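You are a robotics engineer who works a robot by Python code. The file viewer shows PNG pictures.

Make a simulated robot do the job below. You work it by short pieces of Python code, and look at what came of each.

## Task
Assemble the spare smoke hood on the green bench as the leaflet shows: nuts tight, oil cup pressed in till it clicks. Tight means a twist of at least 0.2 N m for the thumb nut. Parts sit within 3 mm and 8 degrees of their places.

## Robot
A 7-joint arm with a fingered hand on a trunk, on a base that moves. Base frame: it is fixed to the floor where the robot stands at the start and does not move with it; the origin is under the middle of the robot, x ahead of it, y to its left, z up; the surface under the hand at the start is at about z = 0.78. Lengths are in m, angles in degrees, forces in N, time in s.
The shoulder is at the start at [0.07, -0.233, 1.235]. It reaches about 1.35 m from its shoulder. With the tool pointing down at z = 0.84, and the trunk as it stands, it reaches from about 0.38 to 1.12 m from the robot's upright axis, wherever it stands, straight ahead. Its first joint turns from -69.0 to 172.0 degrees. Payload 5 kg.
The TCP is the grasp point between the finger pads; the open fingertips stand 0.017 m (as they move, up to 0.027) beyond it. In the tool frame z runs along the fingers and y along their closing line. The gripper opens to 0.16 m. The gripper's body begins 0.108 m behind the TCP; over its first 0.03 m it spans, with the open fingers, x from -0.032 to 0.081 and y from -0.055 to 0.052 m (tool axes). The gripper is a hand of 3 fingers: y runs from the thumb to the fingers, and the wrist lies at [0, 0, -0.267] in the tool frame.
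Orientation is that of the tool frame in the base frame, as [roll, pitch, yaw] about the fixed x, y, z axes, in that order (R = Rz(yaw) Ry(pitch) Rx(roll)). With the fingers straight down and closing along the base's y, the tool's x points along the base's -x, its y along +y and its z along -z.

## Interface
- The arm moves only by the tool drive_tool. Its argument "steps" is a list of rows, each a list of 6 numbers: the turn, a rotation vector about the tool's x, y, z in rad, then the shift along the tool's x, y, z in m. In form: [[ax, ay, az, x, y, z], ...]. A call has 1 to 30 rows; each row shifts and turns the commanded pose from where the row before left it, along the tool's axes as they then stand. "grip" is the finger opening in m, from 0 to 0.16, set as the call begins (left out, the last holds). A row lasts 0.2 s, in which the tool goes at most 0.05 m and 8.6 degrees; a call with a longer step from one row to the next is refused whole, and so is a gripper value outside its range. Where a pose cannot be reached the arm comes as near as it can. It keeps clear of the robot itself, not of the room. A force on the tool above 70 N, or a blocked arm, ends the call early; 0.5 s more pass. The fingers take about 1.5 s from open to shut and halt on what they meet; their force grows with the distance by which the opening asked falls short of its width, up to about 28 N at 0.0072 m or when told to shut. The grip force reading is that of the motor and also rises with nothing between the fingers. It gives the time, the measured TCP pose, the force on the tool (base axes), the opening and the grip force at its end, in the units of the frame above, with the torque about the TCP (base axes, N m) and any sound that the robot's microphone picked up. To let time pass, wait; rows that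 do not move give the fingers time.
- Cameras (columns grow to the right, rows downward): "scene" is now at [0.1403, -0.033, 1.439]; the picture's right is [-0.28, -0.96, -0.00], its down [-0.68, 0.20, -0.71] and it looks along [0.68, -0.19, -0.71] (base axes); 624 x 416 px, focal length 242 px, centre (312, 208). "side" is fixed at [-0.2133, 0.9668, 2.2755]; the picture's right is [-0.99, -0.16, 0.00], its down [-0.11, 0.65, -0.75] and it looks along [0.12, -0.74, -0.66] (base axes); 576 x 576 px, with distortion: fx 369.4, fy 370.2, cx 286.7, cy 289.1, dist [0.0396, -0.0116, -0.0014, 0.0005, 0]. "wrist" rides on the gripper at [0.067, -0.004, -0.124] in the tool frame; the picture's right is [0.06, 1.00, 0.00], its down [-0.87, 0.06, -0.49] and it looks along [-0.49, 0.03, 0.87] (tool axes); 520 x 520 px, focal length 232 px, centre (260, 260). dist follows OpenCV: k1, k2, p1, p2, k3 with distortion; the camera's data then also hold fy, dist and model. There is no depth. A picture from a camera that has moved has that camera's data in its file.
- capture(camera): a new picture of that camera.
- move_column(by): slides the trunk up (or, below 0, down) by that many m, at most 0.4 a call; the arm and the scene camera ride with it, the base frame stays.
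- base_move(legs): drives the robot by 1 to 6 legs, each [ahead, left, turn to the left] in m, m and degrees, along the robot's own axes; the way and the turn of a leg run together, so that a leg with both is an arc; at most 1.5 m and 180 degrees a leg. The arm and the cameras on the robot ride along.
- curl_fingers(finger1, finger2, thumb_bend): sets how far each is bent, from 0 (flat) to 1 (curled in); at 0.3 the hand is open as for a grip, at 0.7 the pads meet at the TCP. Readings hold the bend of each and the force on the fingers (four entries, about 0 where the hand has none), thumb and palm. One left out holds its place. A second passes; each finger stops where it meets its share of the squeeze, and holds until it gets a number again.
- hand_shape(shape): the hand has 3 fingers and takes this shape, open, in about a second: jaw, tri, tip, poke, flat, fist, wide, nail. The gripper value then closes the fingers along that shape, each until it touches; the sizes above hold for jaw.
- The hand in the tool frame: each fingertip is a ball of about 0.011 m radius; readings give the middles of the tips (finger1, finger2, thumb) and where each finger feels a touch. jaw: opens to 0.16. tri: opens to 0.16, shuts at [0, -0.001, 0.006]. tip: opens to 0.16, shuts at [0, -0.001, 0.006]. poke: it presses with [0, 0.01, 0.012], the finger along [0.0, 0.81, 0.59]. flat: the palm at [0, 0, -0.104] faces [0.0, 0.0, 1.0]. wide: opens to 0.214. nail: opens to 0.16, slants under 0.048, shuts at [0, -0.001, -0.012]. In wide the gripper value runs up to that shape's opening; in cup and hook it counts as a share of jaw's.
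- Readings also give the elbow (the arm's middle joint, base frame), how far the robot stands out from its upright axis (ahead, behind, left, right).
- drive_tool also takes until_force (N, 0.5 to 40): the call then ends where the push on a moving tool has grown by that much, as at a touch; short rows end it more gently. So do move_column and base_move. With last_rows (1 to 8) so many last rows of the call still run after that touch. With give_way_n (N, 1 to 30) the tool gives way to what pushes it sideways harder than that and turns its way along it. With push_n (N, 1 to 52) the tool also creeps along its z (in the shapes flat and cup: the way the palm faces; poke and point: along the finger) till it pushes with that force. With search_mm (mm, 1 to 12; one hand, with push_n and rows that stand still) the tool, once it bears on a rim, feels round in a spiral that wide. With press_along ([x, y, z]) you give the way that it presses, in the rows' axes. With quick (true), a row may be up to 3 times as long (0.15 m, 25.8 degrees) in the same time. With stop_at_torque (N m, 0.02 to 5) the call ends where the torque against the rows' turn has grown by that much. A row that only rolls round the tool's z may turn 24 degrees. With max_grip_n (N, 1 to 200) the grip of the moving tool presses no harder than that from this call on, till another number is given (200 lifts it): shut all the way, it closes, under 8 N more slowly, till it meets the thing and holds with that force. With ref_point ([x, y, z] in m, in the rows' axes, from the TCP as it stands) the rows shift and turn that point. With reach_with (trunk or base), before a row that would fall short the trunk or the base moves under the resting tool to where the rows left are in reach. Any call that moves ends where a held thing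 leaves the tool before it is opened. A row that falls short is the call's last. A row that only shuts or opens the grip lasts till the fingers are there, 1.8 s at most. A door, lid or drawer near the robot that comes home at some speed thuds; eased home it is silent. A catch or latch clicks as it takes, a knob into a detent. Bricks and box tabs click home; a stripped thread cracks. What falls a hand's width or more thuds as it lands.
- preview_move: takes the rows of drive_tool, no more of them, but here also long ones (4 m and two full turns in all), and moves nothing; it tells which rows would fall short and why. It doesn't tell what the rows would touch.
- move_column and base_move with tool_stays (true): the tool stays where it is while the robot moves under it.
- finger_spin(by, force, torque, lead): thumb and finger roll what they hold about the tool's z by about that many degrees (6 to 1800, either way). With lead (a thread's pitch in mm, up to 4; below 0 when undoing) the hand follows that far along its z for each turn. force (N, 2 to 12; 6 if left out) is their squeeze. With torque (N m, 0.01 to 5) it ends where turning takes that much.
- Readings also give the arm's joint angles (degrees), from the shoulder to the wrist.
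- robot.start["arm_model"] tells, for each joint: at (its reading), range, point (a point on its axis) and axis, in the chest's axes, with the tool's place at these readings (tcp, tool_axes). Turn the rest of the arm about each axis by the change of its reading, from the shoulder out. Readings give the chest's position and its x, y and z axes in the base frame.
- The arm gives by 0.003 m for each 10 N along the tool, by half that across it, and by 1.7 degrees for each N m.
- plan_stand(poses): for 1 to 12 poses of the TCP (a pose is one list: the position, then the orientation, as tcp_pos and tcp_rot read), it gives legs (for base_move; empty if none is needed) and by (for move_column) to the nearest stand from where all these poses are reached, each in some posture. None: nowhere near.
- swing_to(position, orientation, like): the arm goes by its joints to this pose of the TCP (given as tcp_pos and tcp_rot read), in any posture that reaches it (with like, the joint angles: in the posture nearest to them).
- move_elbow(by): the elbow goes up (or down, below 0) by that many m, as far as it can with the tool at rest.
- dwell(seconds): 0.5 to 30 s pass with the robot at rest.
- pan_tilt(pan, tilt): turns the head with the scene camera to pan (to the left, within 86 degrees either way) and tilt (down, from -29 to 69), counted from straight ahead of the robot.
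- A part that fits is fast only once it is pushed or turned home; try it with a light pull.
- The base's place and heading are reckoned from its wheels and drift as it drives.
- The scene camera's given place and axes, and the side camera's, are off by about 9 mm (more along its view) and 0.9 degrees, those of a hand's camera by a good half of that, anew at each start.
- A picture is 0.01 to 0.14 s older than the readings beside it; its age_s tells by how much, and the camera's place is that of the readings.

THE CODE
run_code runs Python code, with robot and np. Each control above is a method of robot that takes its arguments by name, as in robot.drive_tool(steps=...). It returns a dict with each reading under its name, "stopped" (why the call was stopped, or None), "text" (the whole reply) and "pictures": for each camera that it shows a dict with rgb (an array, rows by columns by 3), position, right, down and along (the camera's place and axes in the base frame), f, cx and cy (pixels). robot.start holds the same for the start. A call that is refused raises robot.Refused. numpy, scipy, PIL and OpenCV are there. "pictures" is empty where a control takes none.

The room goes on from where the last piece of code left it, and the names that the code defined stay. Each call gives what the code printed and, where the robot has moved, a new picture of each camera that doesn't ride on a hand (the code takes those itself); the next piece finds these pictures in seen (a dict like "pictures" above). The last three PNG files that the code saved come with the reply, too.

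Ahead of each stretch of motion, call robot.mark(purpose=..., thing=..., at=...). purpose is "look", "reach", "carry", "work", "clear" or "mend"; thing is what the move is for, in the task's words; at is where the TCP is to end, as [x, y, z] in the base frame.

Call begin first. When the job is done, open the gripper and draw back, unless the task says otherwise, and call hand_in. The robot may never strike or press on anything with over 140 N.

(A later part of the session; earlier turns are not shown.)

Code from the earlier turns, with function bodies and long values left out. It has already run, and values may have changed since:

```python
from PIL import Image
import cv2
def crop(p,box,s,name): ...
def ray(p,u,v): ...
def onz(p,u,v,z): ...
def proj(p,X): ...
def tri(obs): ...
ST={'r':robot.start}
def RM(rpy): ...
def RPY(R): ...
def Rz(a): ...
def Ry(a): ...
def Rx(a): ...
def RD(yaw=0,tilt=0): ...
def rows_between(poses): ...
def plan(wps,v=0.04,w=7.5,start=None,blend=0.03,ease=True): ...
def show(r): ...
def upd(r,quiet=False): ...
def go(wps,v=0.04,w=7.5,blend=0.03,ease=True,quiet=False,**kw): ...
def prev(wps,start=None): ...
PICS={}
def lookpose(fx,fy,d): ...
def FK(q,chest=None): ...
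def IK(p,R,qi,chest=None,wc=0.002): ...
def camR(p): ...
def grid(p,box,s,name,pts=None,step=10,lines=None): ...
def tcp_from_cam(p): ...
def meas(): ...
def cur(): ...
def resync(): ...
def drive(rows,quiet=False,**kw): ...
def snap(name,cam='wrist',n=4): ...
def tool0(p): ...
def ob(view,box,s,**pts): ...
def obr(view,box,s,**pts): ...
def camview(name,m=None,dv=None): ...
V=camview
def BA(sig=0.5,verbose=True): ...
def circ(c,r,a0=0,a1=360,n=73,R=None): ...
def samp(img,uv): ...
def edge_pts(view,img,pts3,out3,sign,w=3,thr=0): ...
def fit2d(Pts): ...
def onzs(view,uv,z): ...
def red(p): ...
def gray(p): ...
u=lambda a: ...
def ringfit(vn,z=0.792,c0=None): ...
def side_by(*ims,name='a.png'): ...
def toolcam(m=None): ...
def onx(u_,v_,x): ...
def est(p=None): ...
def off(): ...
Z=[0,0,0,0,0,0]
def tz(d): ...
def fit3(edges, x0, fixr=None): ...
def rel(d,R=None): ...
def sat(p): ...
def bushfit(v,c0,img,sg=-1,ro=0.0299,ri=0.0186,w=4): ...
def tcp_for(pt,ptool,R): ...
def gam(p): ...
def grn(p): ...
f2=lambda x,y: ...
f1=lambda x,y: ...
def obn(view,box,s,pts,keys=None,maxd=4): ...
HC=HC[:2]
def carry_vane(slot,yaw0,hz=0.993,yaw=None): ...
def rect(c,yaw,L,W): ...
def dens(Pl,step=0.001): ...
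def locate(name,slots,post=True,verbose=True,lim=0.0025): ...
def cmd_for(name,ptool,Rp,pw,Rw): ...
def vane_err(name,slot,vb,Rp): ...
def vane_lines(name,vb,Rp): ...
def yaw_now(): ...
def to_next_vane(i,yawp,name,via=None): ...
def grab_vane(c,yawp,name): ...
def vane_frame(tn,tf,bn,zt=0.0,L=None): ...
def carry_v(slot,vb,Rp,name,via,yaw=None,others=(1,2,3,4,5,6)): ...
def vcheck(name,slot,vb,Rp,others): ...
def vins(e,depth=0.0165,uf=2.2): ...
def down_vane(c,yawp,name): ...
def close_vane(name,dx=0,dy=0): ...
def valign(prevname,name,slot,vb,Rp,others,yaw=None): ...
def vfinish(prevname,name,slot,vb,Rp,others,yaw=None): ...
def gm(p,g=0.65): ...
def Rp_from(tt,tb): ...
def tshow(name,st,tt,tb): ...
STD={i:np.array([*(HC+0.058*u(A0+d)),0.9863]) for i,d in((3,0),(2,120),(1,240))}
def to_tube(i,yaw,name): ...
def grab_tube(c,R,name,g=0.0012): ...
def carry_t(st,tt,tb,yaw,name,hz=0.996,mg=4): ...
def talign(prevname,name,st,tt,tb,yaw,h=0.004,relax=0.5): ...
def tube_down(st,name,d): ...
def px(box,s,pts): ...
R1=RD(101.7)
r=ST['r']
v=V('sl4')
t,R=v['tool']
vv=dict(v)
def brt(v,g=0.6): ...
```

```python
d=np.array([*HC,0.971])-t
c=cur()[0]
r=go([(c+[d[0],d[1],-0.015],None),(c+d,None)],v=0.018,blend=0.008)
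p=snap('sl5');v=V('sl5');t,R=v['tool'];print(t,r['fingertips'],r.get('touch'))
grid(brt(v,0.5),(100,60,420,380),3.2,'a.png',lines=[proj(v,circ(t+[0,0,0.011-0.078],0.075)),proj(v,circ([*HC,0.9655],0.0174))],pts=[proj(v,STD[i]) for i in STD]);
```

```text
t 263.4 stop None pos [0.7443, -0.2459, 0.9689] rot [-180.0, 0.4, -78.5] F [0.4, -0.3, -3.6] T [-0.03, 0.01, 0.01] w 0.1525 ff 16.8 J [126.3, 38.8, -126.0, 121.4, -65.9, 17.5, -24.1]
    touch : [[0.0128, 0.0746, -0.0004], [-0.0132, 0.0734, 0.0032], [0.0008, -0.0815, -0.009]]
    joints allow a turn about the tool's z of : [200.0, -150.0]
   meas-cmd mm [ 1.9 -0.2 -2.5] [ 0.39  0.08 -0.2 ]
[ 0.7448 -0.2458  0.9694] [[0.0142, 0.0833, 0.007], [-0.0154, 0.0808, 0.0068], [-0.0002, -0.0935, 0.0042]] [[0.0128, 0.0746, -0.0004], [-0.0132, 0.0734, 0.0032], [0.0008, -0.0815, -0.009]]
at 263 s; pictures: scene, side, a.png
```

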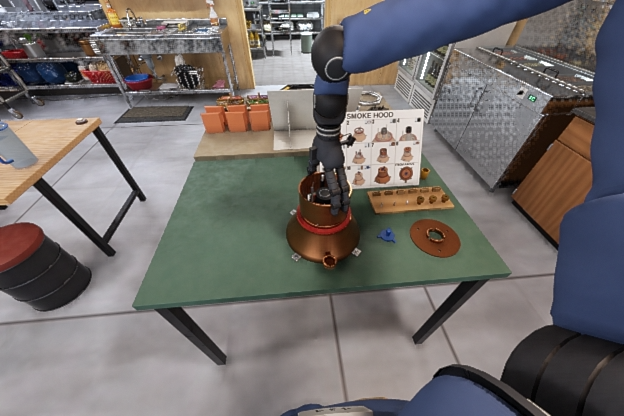

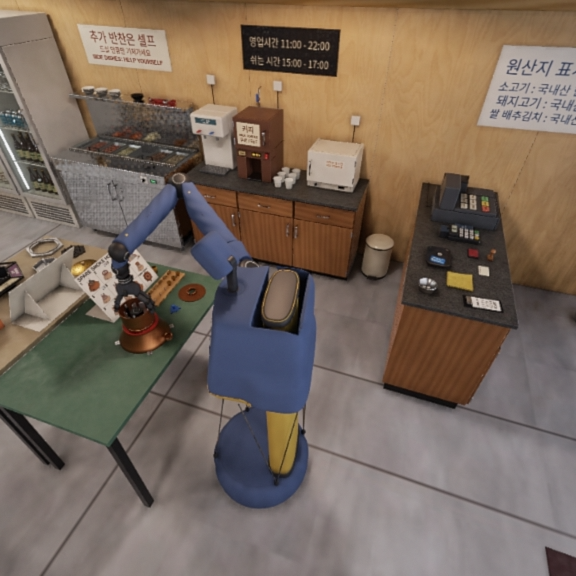

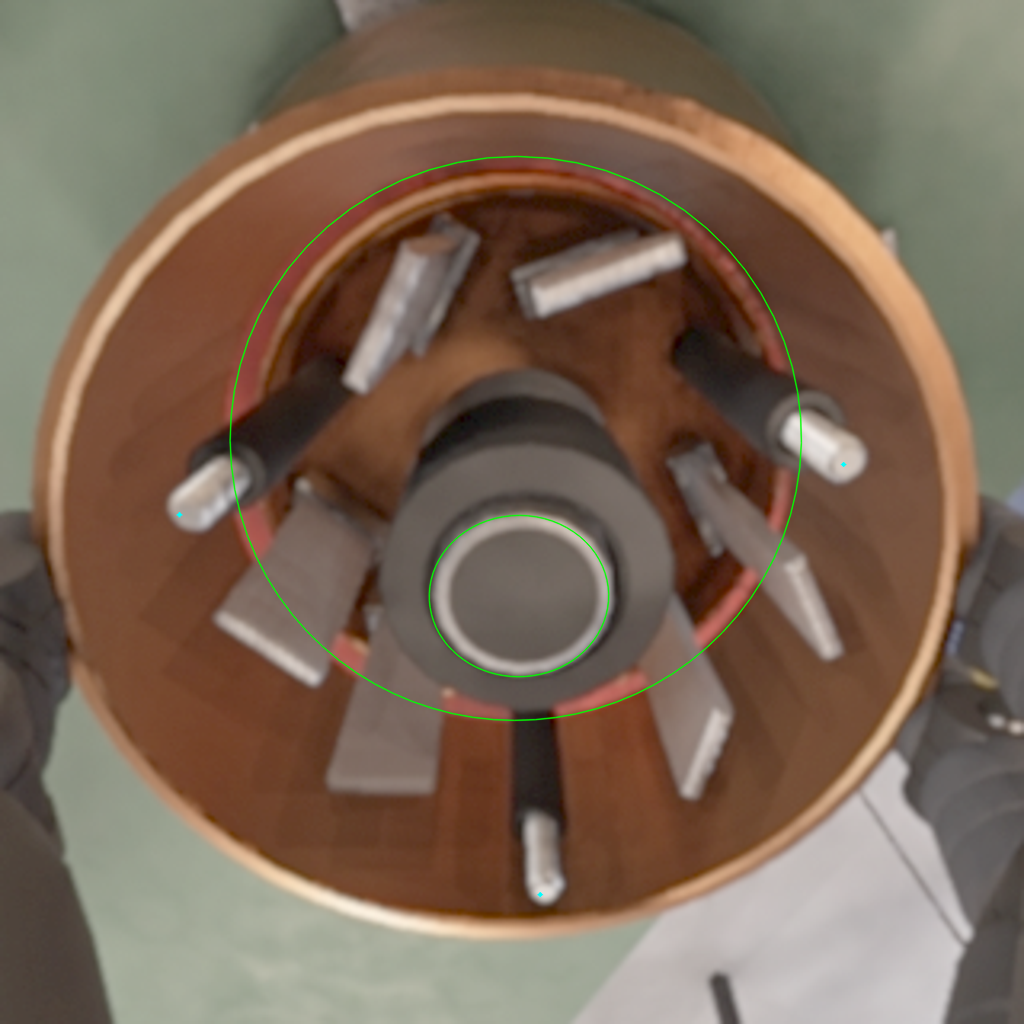

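```python
r=go([rel([-0.0009,0.0011,-0.004]),rel([-0.0009,0.0011,-0.021])],v=0.004,blend=0,ease=False,until_force=5)
p=snap('sl6');v=V('sl6');t,R=v['tool'];print(t,r['fingertips'],r.get('touch'))
grid(brt(v,0.5),(100,60,420,380),3.2,'a.png',lines=[proj(v,circ([*HC,0.888],0.075)),proj(v,circ([*HC,0.966],0.079))],pts=[proj(v,STD[i]) for i in STD]);
```

```text
t 265.1 stop stopped in row 6: the force on the tool changed by as much as was asked; the commanded pose now lies on the row's line, as far along as the tool got pos [0.7429, -0.2435, 0.9566] rot [179.8, 0.3, -78.5] F [-2.4, -1.4, -4.7] T [0.03, 0.09, 0.06] w 0.1524 ff 15.9 J [124.9, 38.7, -126.1, 121.5, -65.5, 16.2, -23.8]
    touch : [[0.0128, 0.075, 0.0], [-0.0134, 0.0741, 0.004], [-0.0009, -0.0808, -0.0087]]
    joints allow a turn about the tool's z of : [190.0, -150.0]
    stopped in row 6 : the force on the tool changed by as much as was asked; the commanded pose now lies on the row's line, as far along as the tool got
[ 0.7431 -0.2436  0.9558] [[0.0142, 0.0833, 0.007], [-0.0156, 0.0818, 0.0072], [-0.0002, -0.0935, 0.0042]] [[0.0128, 0.075, 0.0], [-0.0134, 0.0741, 0.004], [-0.0009, -0.0808, -0.0087]]
at 265 s; pictures: scene, side, a.png
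```

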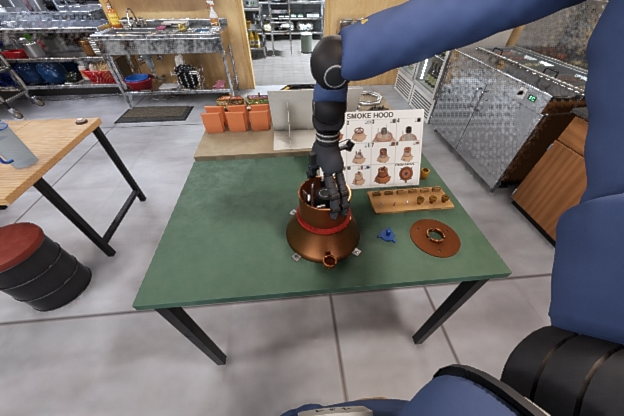

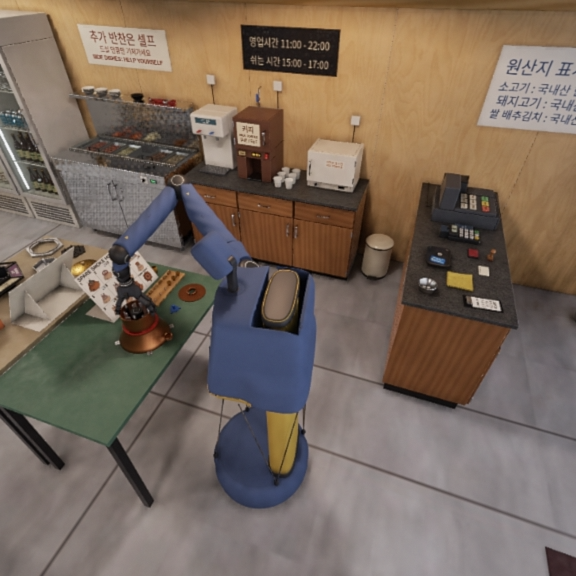

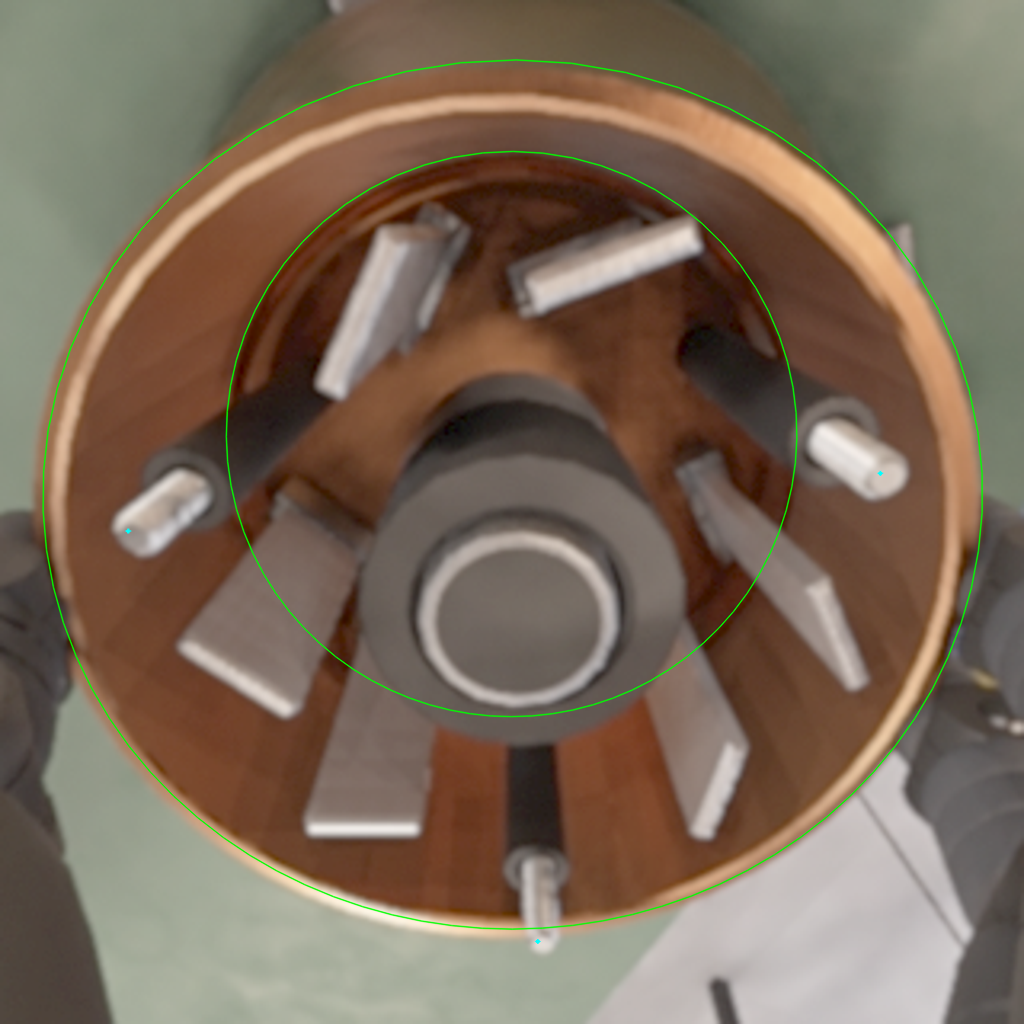

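```python
r=drive([tz(0.001),Z])
robot.mark(purpose='clear',thing='copper sleeve',at=[*HC,1.02])
r=drive([Z],grip=0.174)
r=go([rel([0,0,0.065])],v=0.03)
p=snap('sl7');v=V('sl7');t,R=v['tool'];print(t)
grid(brt(v,0.6),(100,60,420,380),3.2,'a.png',lines=[proj(v,circ([*HC,0.888],0.075)),proj(v,circ([*HC,0.966],0.079))],pts=[proj(v,STD[i]) for i in STD]);
ims=[]
for n in PICS:
    q=PICS[n]
    if q.get('cam','wrist')!='wrist' or 'tcp' not in q: continue
    try: w=V(n)
    except Exception as e: continue
    c=np.array([0.617,-0.606,0.785]);d=(c-w['position'])@w['along']
    if d<=0: continue
    uv=proj(w,c)
    if 20<uv[0]<500 and 20<uv[1]<440: print(n,uv.round(),round(np.linalg.norm(c-w['position']),3))
```

```text
t 265.6 stop None pos [0.7432, -0.2437, 0.9566] rot [179.9, 0.3, -78.6] F [-5.0, -0.1, -1.7] T [0.03, 0.04, 0.01] w 0.1524 ff 16.3 J [124.9, 38.7, -126.1, 121.4, -65.5, 16.2, -23.9]
    touch : [[0.0129, 0.0749, 0.0004], [-0.0133, 0.0743, 0.0036], [0.0001, -0.0797, -0.0086]]
    joints allow a turn about the tool's z of : [190.0, -150.0]
   meas-cmd mm [ 0.3 -0.2  1. ] [ 0.02 -0.1  -0.1 ]
t 267.6 stop None pos [0.7439, -0.2425, 0.9549] rot [180.0, 0.3, -78.6] F [0.2, 0.0, -0.6] T [0.0, -0.02, -0.01] w 0.1703 ff 0.0 J [124.8, 38.8, -126.0, 121.5, -65.5, 16.0, -23.8]
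    mean force : [-1.26, -0.07, -0.49]
    joints allow a turn about the tool's z of : [190.0, -150.0]
   meas-cmd mm [ 1.   1.  -0.7] [ 0.04 -0.2  -0.1 ]
t 268.8 stop None pos [0.7436, -0.2449, 1.0199] rot [-179.9, 0.3, -78.6] F [-1.3, -0.4, -0.1] T [-0.01, -0.03, -0.01] w 0.1703 ff 0.0 J [129.8, 39.2, -124.1, 120.9, -68.6, 21.9, -24.7]
    joints allow a turn about the tool's z of : [200.0, -150.0]
   meas-cmd mm [ 0.7 -1.4 -0.7] [ 0.06 -0.29 -0.1 ]
[ 0.7444 -0.245   1.02  ]
w0 [244. 201.] 0.486
b1 [110. 289.] 0.33
b2 [ 68. 335.] 0.291
k1 [435. 379.] 0.53
k2 [464. 414.] 0.501
k3 [476. 432.] 0.49
v1c [343. 333.] 0.513
v1d [332. 331.] 0.515
v1e [335. 340.] 0.497
v2a [499. 108.] 0.338
v3a [473. 167.] 0.34
v3b [496. 171.] 0.311
v4a [449. 214.] 0.347
v4b [475. 227.] 0.321
v4c [475. 228.] 0.321
v5a [434. 250.] 0.358
v5b [451. 271.] 0.333
v5c [452. 269.] 0.335
v6d [218. 352.] 0.534
v6e [204. 362.] 0.525
v6f [202. 371.] 0.514
vall [207. 346.] 0.552
t1a [130. 275.] 0.361
t1b [113. 294.] 0.33
t1c [164. 324.] 0.614
t1d [170. 316.] 0.611
t1e [168. 321.] 0.596
t1f [161. 340.] 0.565
t1g [163. 334.] 0.575
t2a [116.  38.] 0.296
t2b [70. 72.] 0.265
t3a [404. 103.] 0.294
t3b [442. 125.] 0.269
at 269 s; pictures: scene, side, a.png
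```

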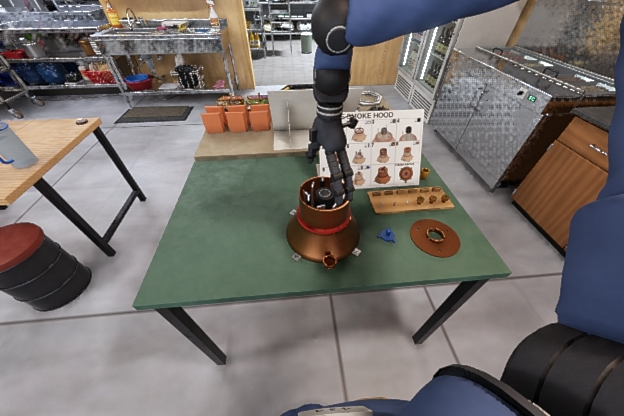

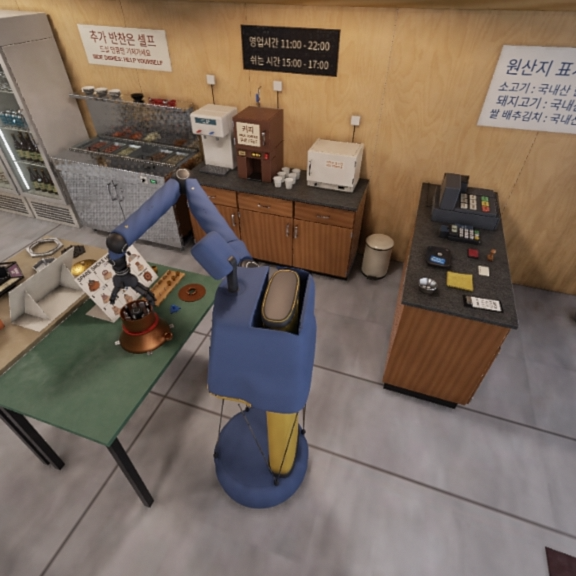

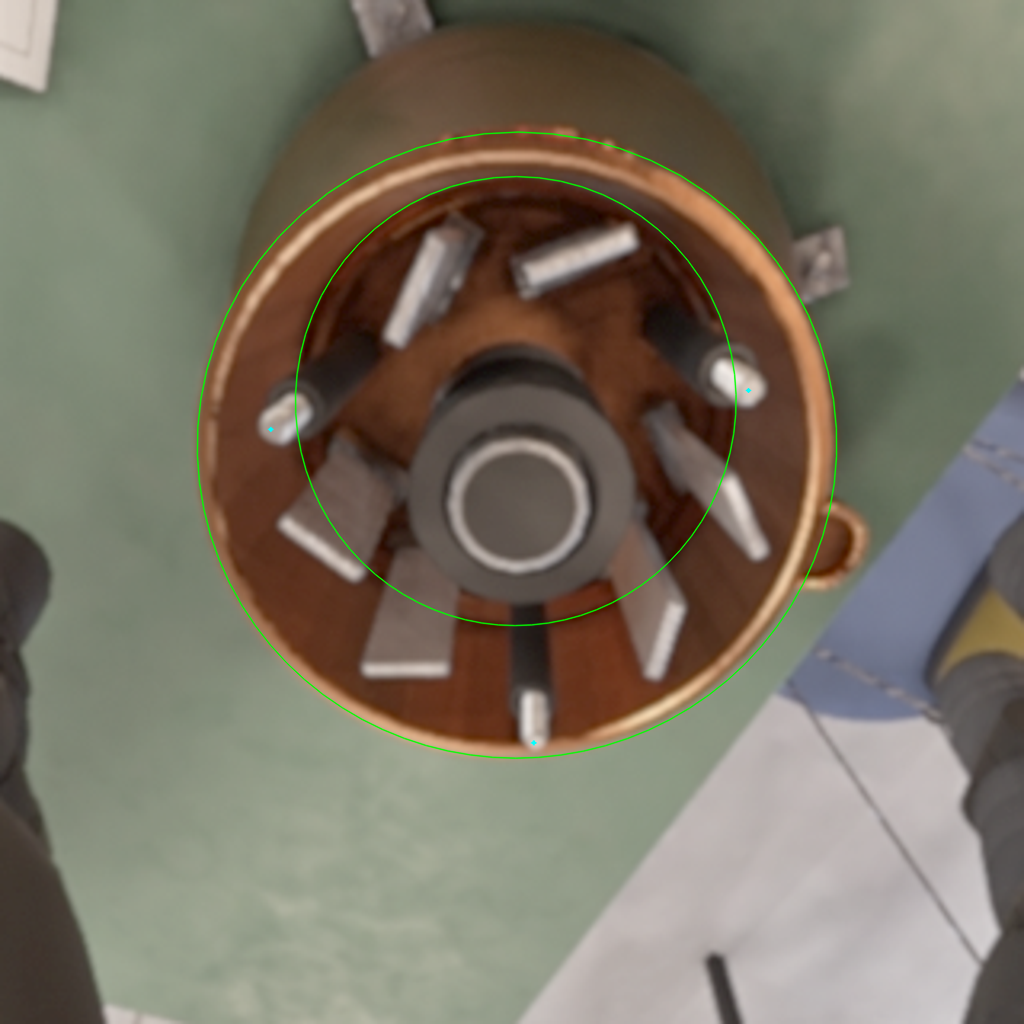

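```python
def crop3(n,c,half,size=500,g=0.7,**kw):
    w=V(n) if PICS[n].get('cam','wrist')=='wrist' else PICS[n]
    uv=proj(w,c);d=(np.array(c)-w['position'])@w['along'];h=int(max(half*w['f']/d,8))
    box=(int(uv[0])-h,int(uv[1])-h,int(uv[0])+h,int(uv[1])+h)
    return grid(brt(w,g),box,size/(2*h),None,**kw),box
def ortho(n,c,half,size=600,g=0.7):
    w=V(n) if PICS[n].get('cam','wrist')=='wrist' else PICS[n]
    s=np.linspace(half,-half,size);X_,Y_=np.meshgrid(s,s,indexing='ij')
    P=np.stack([c[0]+X_,c[1]+Y_,0*X_+c[2]],-1).reshape(-1,3);uv=proj(w,P).reshape(size,size,2).astype(np.float32)-0.5
    return cv2.remap(brt(w,g)['rgb'],uv[...,0],uv[...,1],cv2.INTER_CUBIC)   # up=+x, left=+y
c=[0.617,-0.606,0.786]
A=[crop3(n,c,0.11)[0] for n in ['b1','b2','t3a','t3b','t2a','v4b']]
Image.fromarray(np.vstack([np.hstack([a[:498,:498] for a in A[:3]]),np.hstack([a[:498,:498] for a in A[3:]])])).save('a.png')
A=[ortho(n,c,0.1,500) for n in ['b1','b2','t3a','t3b','t2a','v4b']]
Image.fromarray(np.vstack([np.hstack(A[:3]),np.hstack(A[3:])])).save('b.png')
```

```text
at 269 s; pictures: a.png, b.png
```

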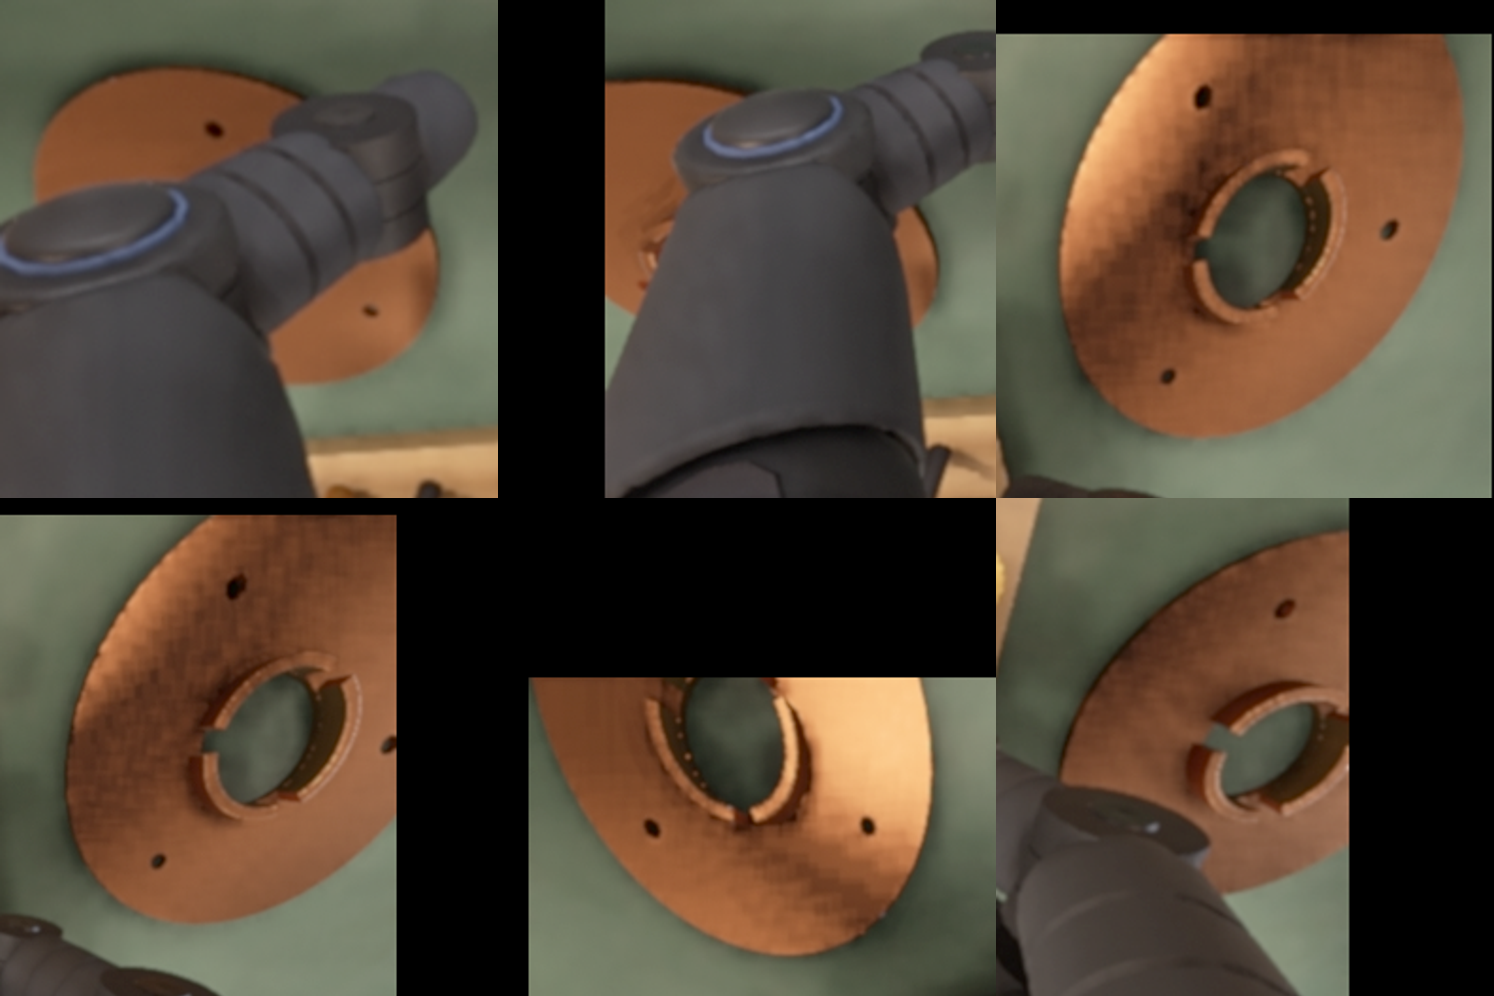

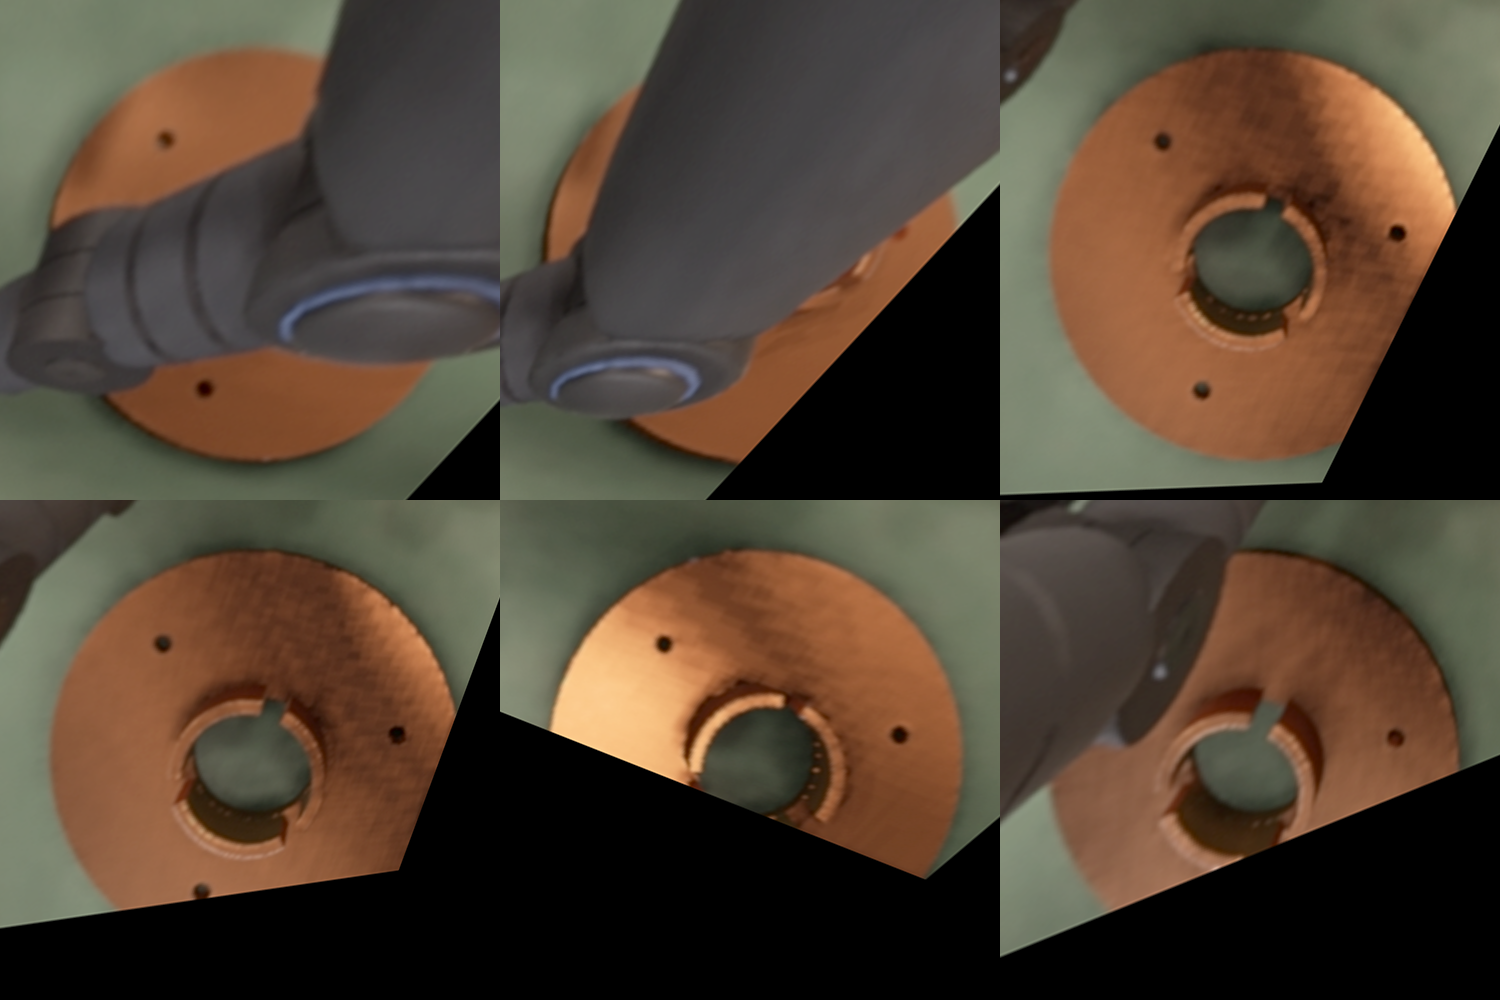

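```python
def blob(w,P,r=5,dark=True):
    uv=proj(w,P);a=w['rgb'].astype(float);img=a[...,0]
    u0,v0=int(uv[0]),int(uv[1]);yy,xx=np.mgrid[v0-r:v0+r+1,u0-r:u0+r+1]
    if u0-r<0 or v0-r<0 or u0+r>519 or v0+r>519: return None
    pat=img[yy,xx];bg=np.median(np.r_[pat[0],pat[-1],pat[:,0],pat[:,-1]]);wt=np.clip(bg*0.8-pat,0,None)
    if wt.sum()<1: return None
    return np.array([(wt*xx).sum()/wt.sum()+.5,(wt*yy).sum()/wt.sum()+.5])
def o2w(c,half,size,x,y): return np.array([c[0]+half-2*half*y/(size-1),c[1]+half-2*half*x/(size-1),c[2]])
H0=[o2w(c,0.1,500,*q) for q in [(163,143),(398,234),(202,390)]]
HL=[]
for h,ns in zip(H0,[['b1','t3a','t3b','t2a','v4a'],['t3a','t3b','t2a','v4b','v4a'],['b1','t3a','t3b']]):
    ob_=[]
    for n in ns:
        b=blob(V(n),h,6)
        if b is not None: ob_.append((V(n),*b))
    X_,e=tri(ob_);print(X_,e);HL.append(X_)
HL=np.array(HL);LC=HL.mean(0);print(LC,np.linalg.norm(HL-LC,axis=1),np.degrees(np.arctan2(HL[:,1]-LC[1],HL[:,0]-LC[0])))
ims=[]
for n in ['t3a','t3b','t2a','v4b']:
    w=V(n)
    ims.append(crop3(n,[LC[0],LC[1],0.79],0.045,700,lines=[proj(w,circ([LC[0],LC[1],0.795],0.028)),proj(w,circ([LC[0],LC[1],0.785],0.028))])[0][:698,:698])
Image.fromarray(np.vstack([np.hstack(ims[:2]),np.hstack(ims[2:])])).save('a.png')
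```

```text
[ 0.661  -0.5704  0.7881] [0.0014, 0.0013, 0.0016, 0.0013, 0.0049]
[ 0.6239 -0.665   0.7875] [0.0003, 0.0002, 0.0004, 0.0002, 0.0001]
[ 0.5611 -0.587   0.7869] [0.0, 0.0]
[ 0.6153 -0.6075  0.7875] [0.0588 0.0581 0.058 ] [ 39.0359 -81.5213 159.3502]
at 269 s; pictures: a.png
```

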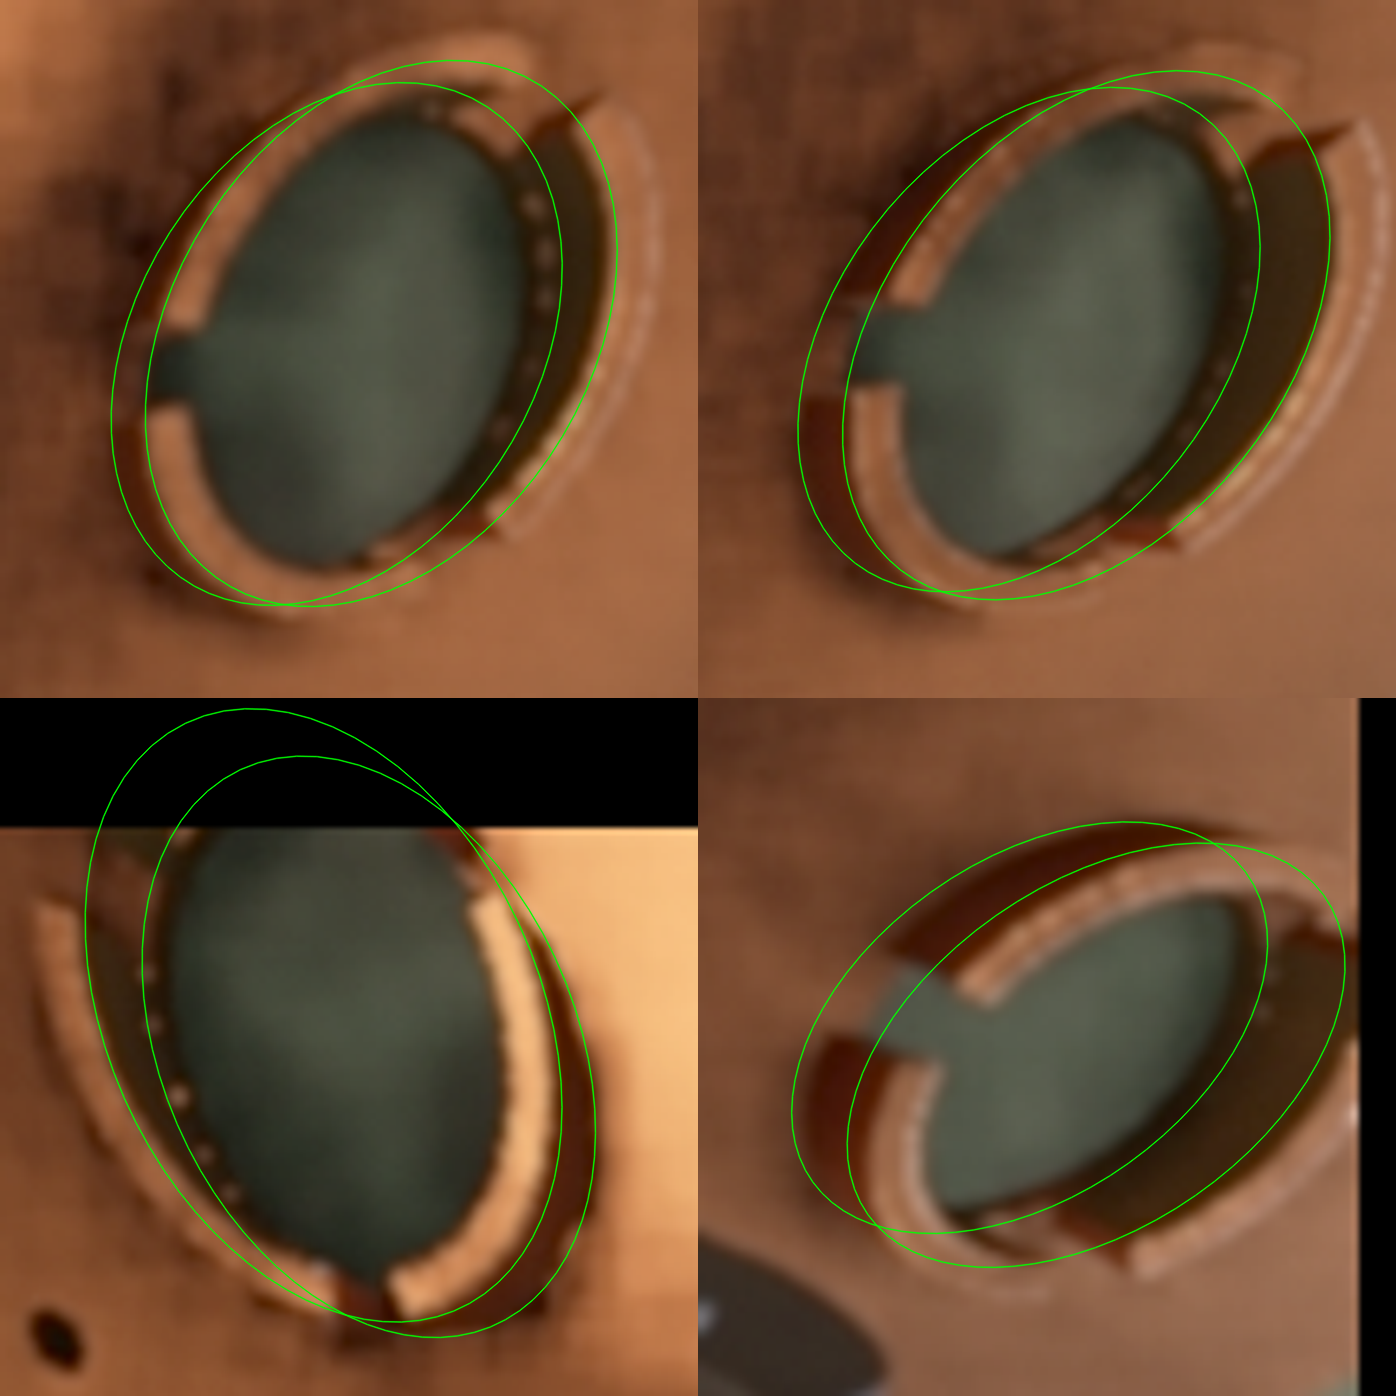

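```python
ims=[]
LC=np.array([0.6152,-0.6075,0.787])
for n in ['t3a','t3b','t2a','v4b']:
    w=V(n)
    ims.append(crop3(n,[LC[0],LC[1],0.79],0.045,700,g=0.6,lines=[proj(w,circ([LC[0],LC[1],0.7995],0.030)),proj(w,circ([LC[0],LC[1],0.7995],0.0255)),proj(w,circ([LC[0],LC[1],0.7875],0.030))])[0][:698,:698])
Image.fromarray(np.vstack([np.hstack(ims[:2]),np.hstack(ims[2:])])).save('a.png')
ims=[]
for n in ['v5a','v5b','v4a','v3a']:
    w=V(n)
    ims.append(crop3(n,[LC[0],LC[1],0.79],0.10,700,g=0.6)[0][:698,:698])
Image.fromarray(np.vstack([np.hstack(ims[:2]),np.hstack(ims[2:])])).save('b.png')
```

```text
at 269 s; pictures: a.png, b.png
```

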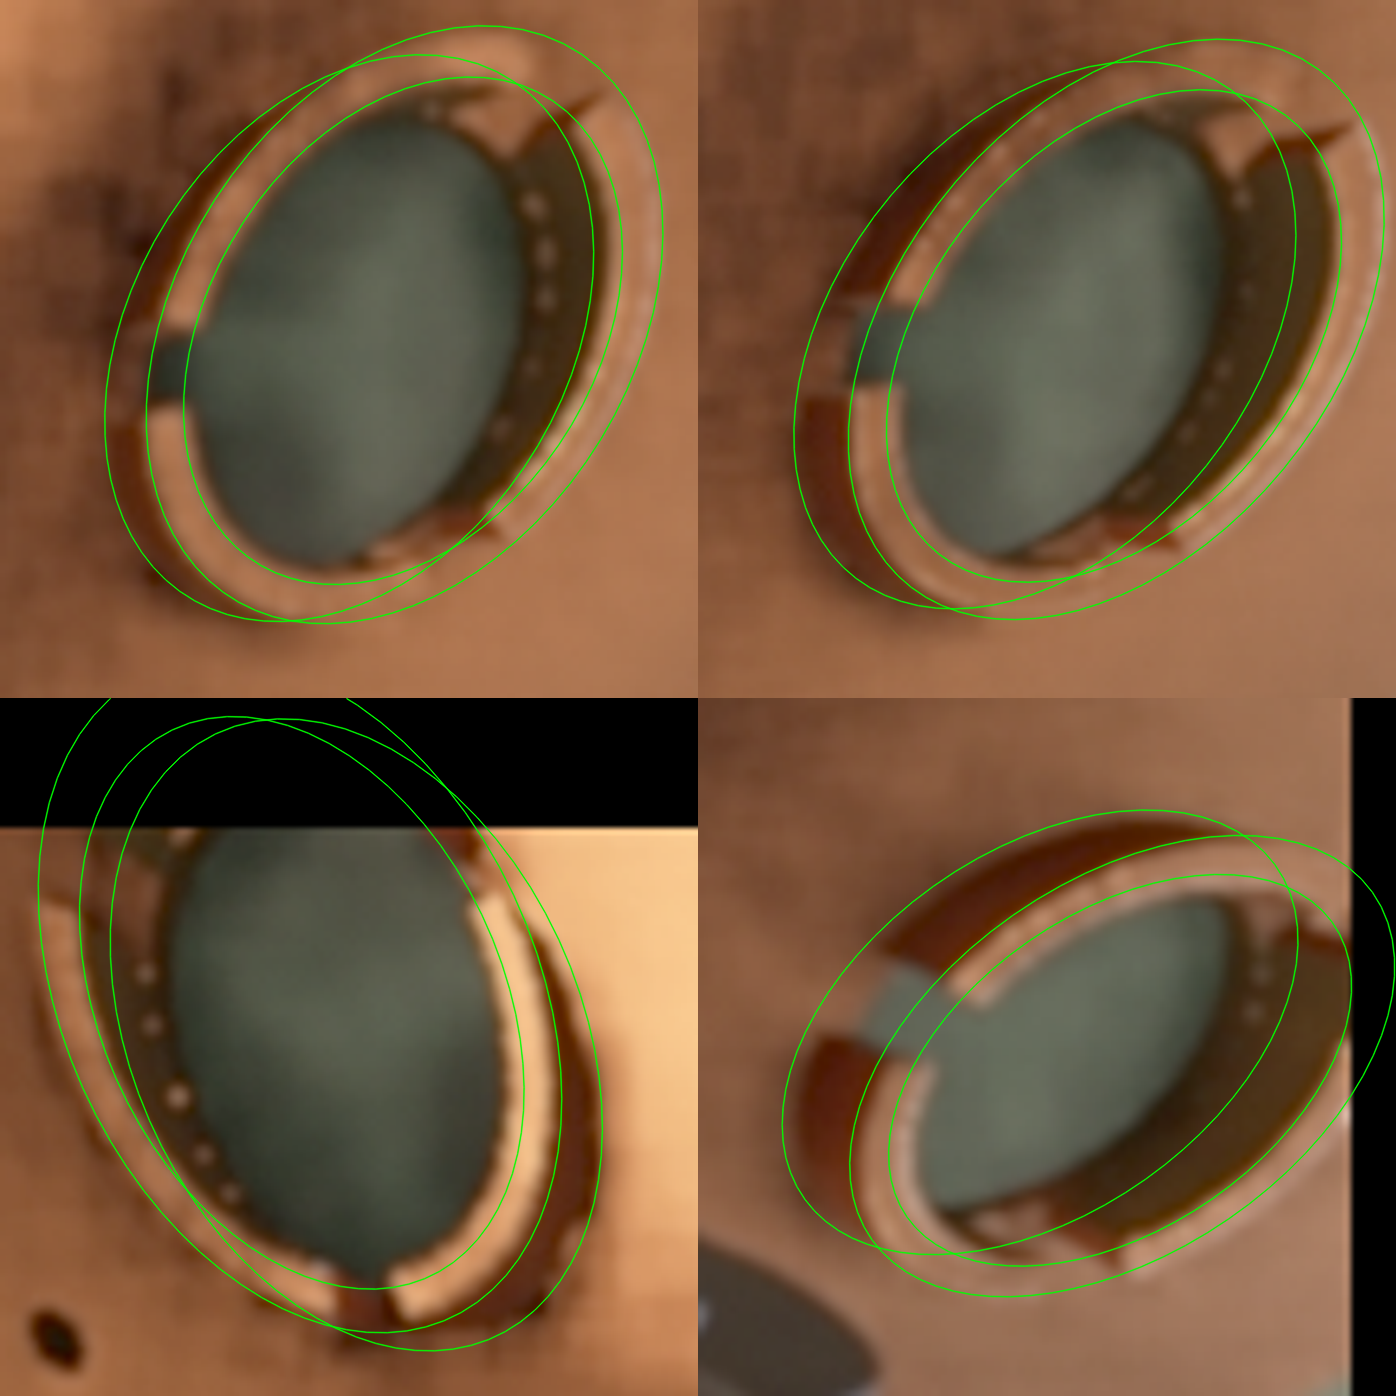

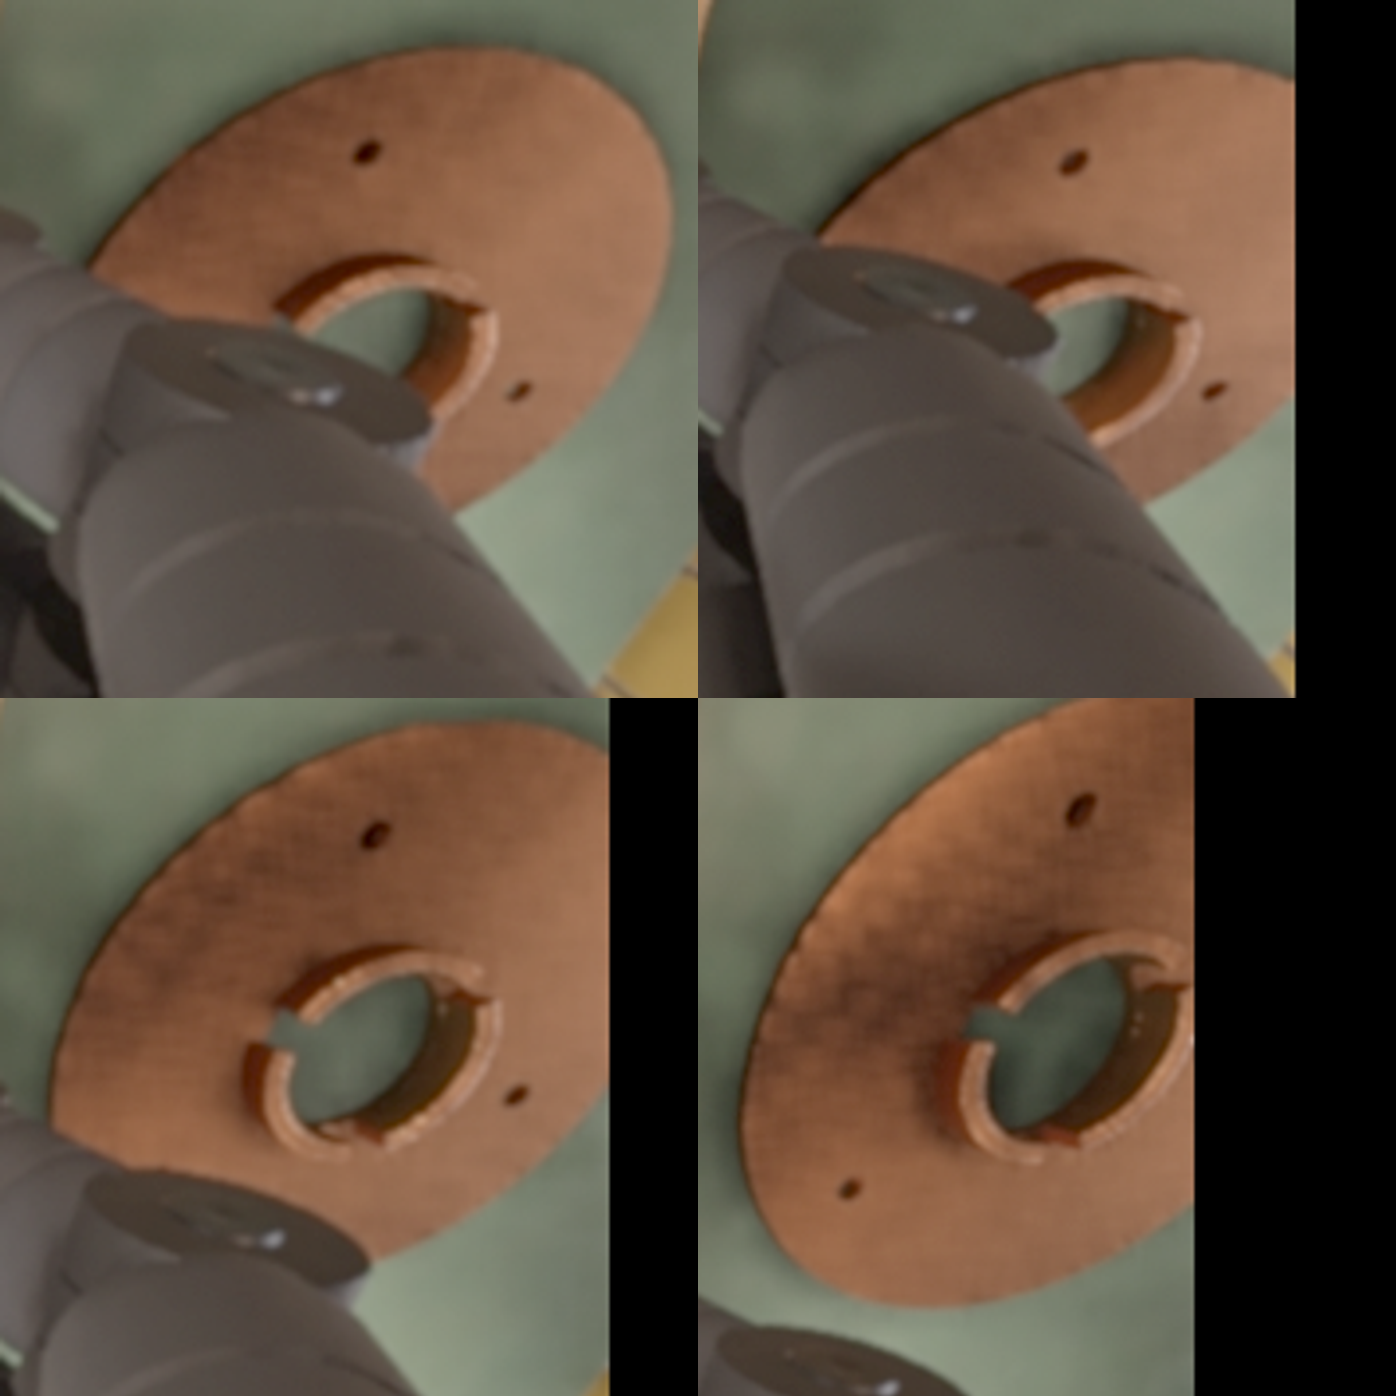

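```python
robot.mark(purpose='reach',thing='lid',at=[LC[0],LC[1],0.803])
R2=RD(151)
go([((0.715,-0.33,1.03),RD(112)),((0.63,-0.57,0.93),RD(146)),((LC[0],LC[1],0.85),R2)],v=0.046,blend=0.05,grip=0.08)
p=snap('ld1');v=V('ld1');print(v['tool'][0],p['tips'])
grid(brt(v,0.7),(60,40,460,440),2.6,'a.png',lines=[proj(v,circ([*LC[:2],0.7995],0.029)),proj(v,circ([*LC[:2],0.787],0.0825))],pts=[proj(v,h) for h in HL]);
```

```text
t 271.6 stop None pos [0.614, -0.607, 0.8481] rot [179.9, -0.3, -28.7] F [-0.3, -0.3, 0.2] T [-0.01, 0.0, -0.02] w 0.0793 ff 0.0 J [132.5, 82.6, -138.1, 121.6, -82.5, 0.5, -114.5]
    joints allow a turn about the tool's z of : [280.0, -50.0]
   meas-cmd mm [-1.2  0.5 -1.9] [-0.23 -0.21  0.3 ]
[ 0.6151 -0.6069  0.8494] [[ 0.0156  0.0492  0.0068]
 [-0.0149  0.0502  0.0052]
 [-0.0008 -0.0521  0.0051]]
at 272 s; pictures: scene, side, a.png
```

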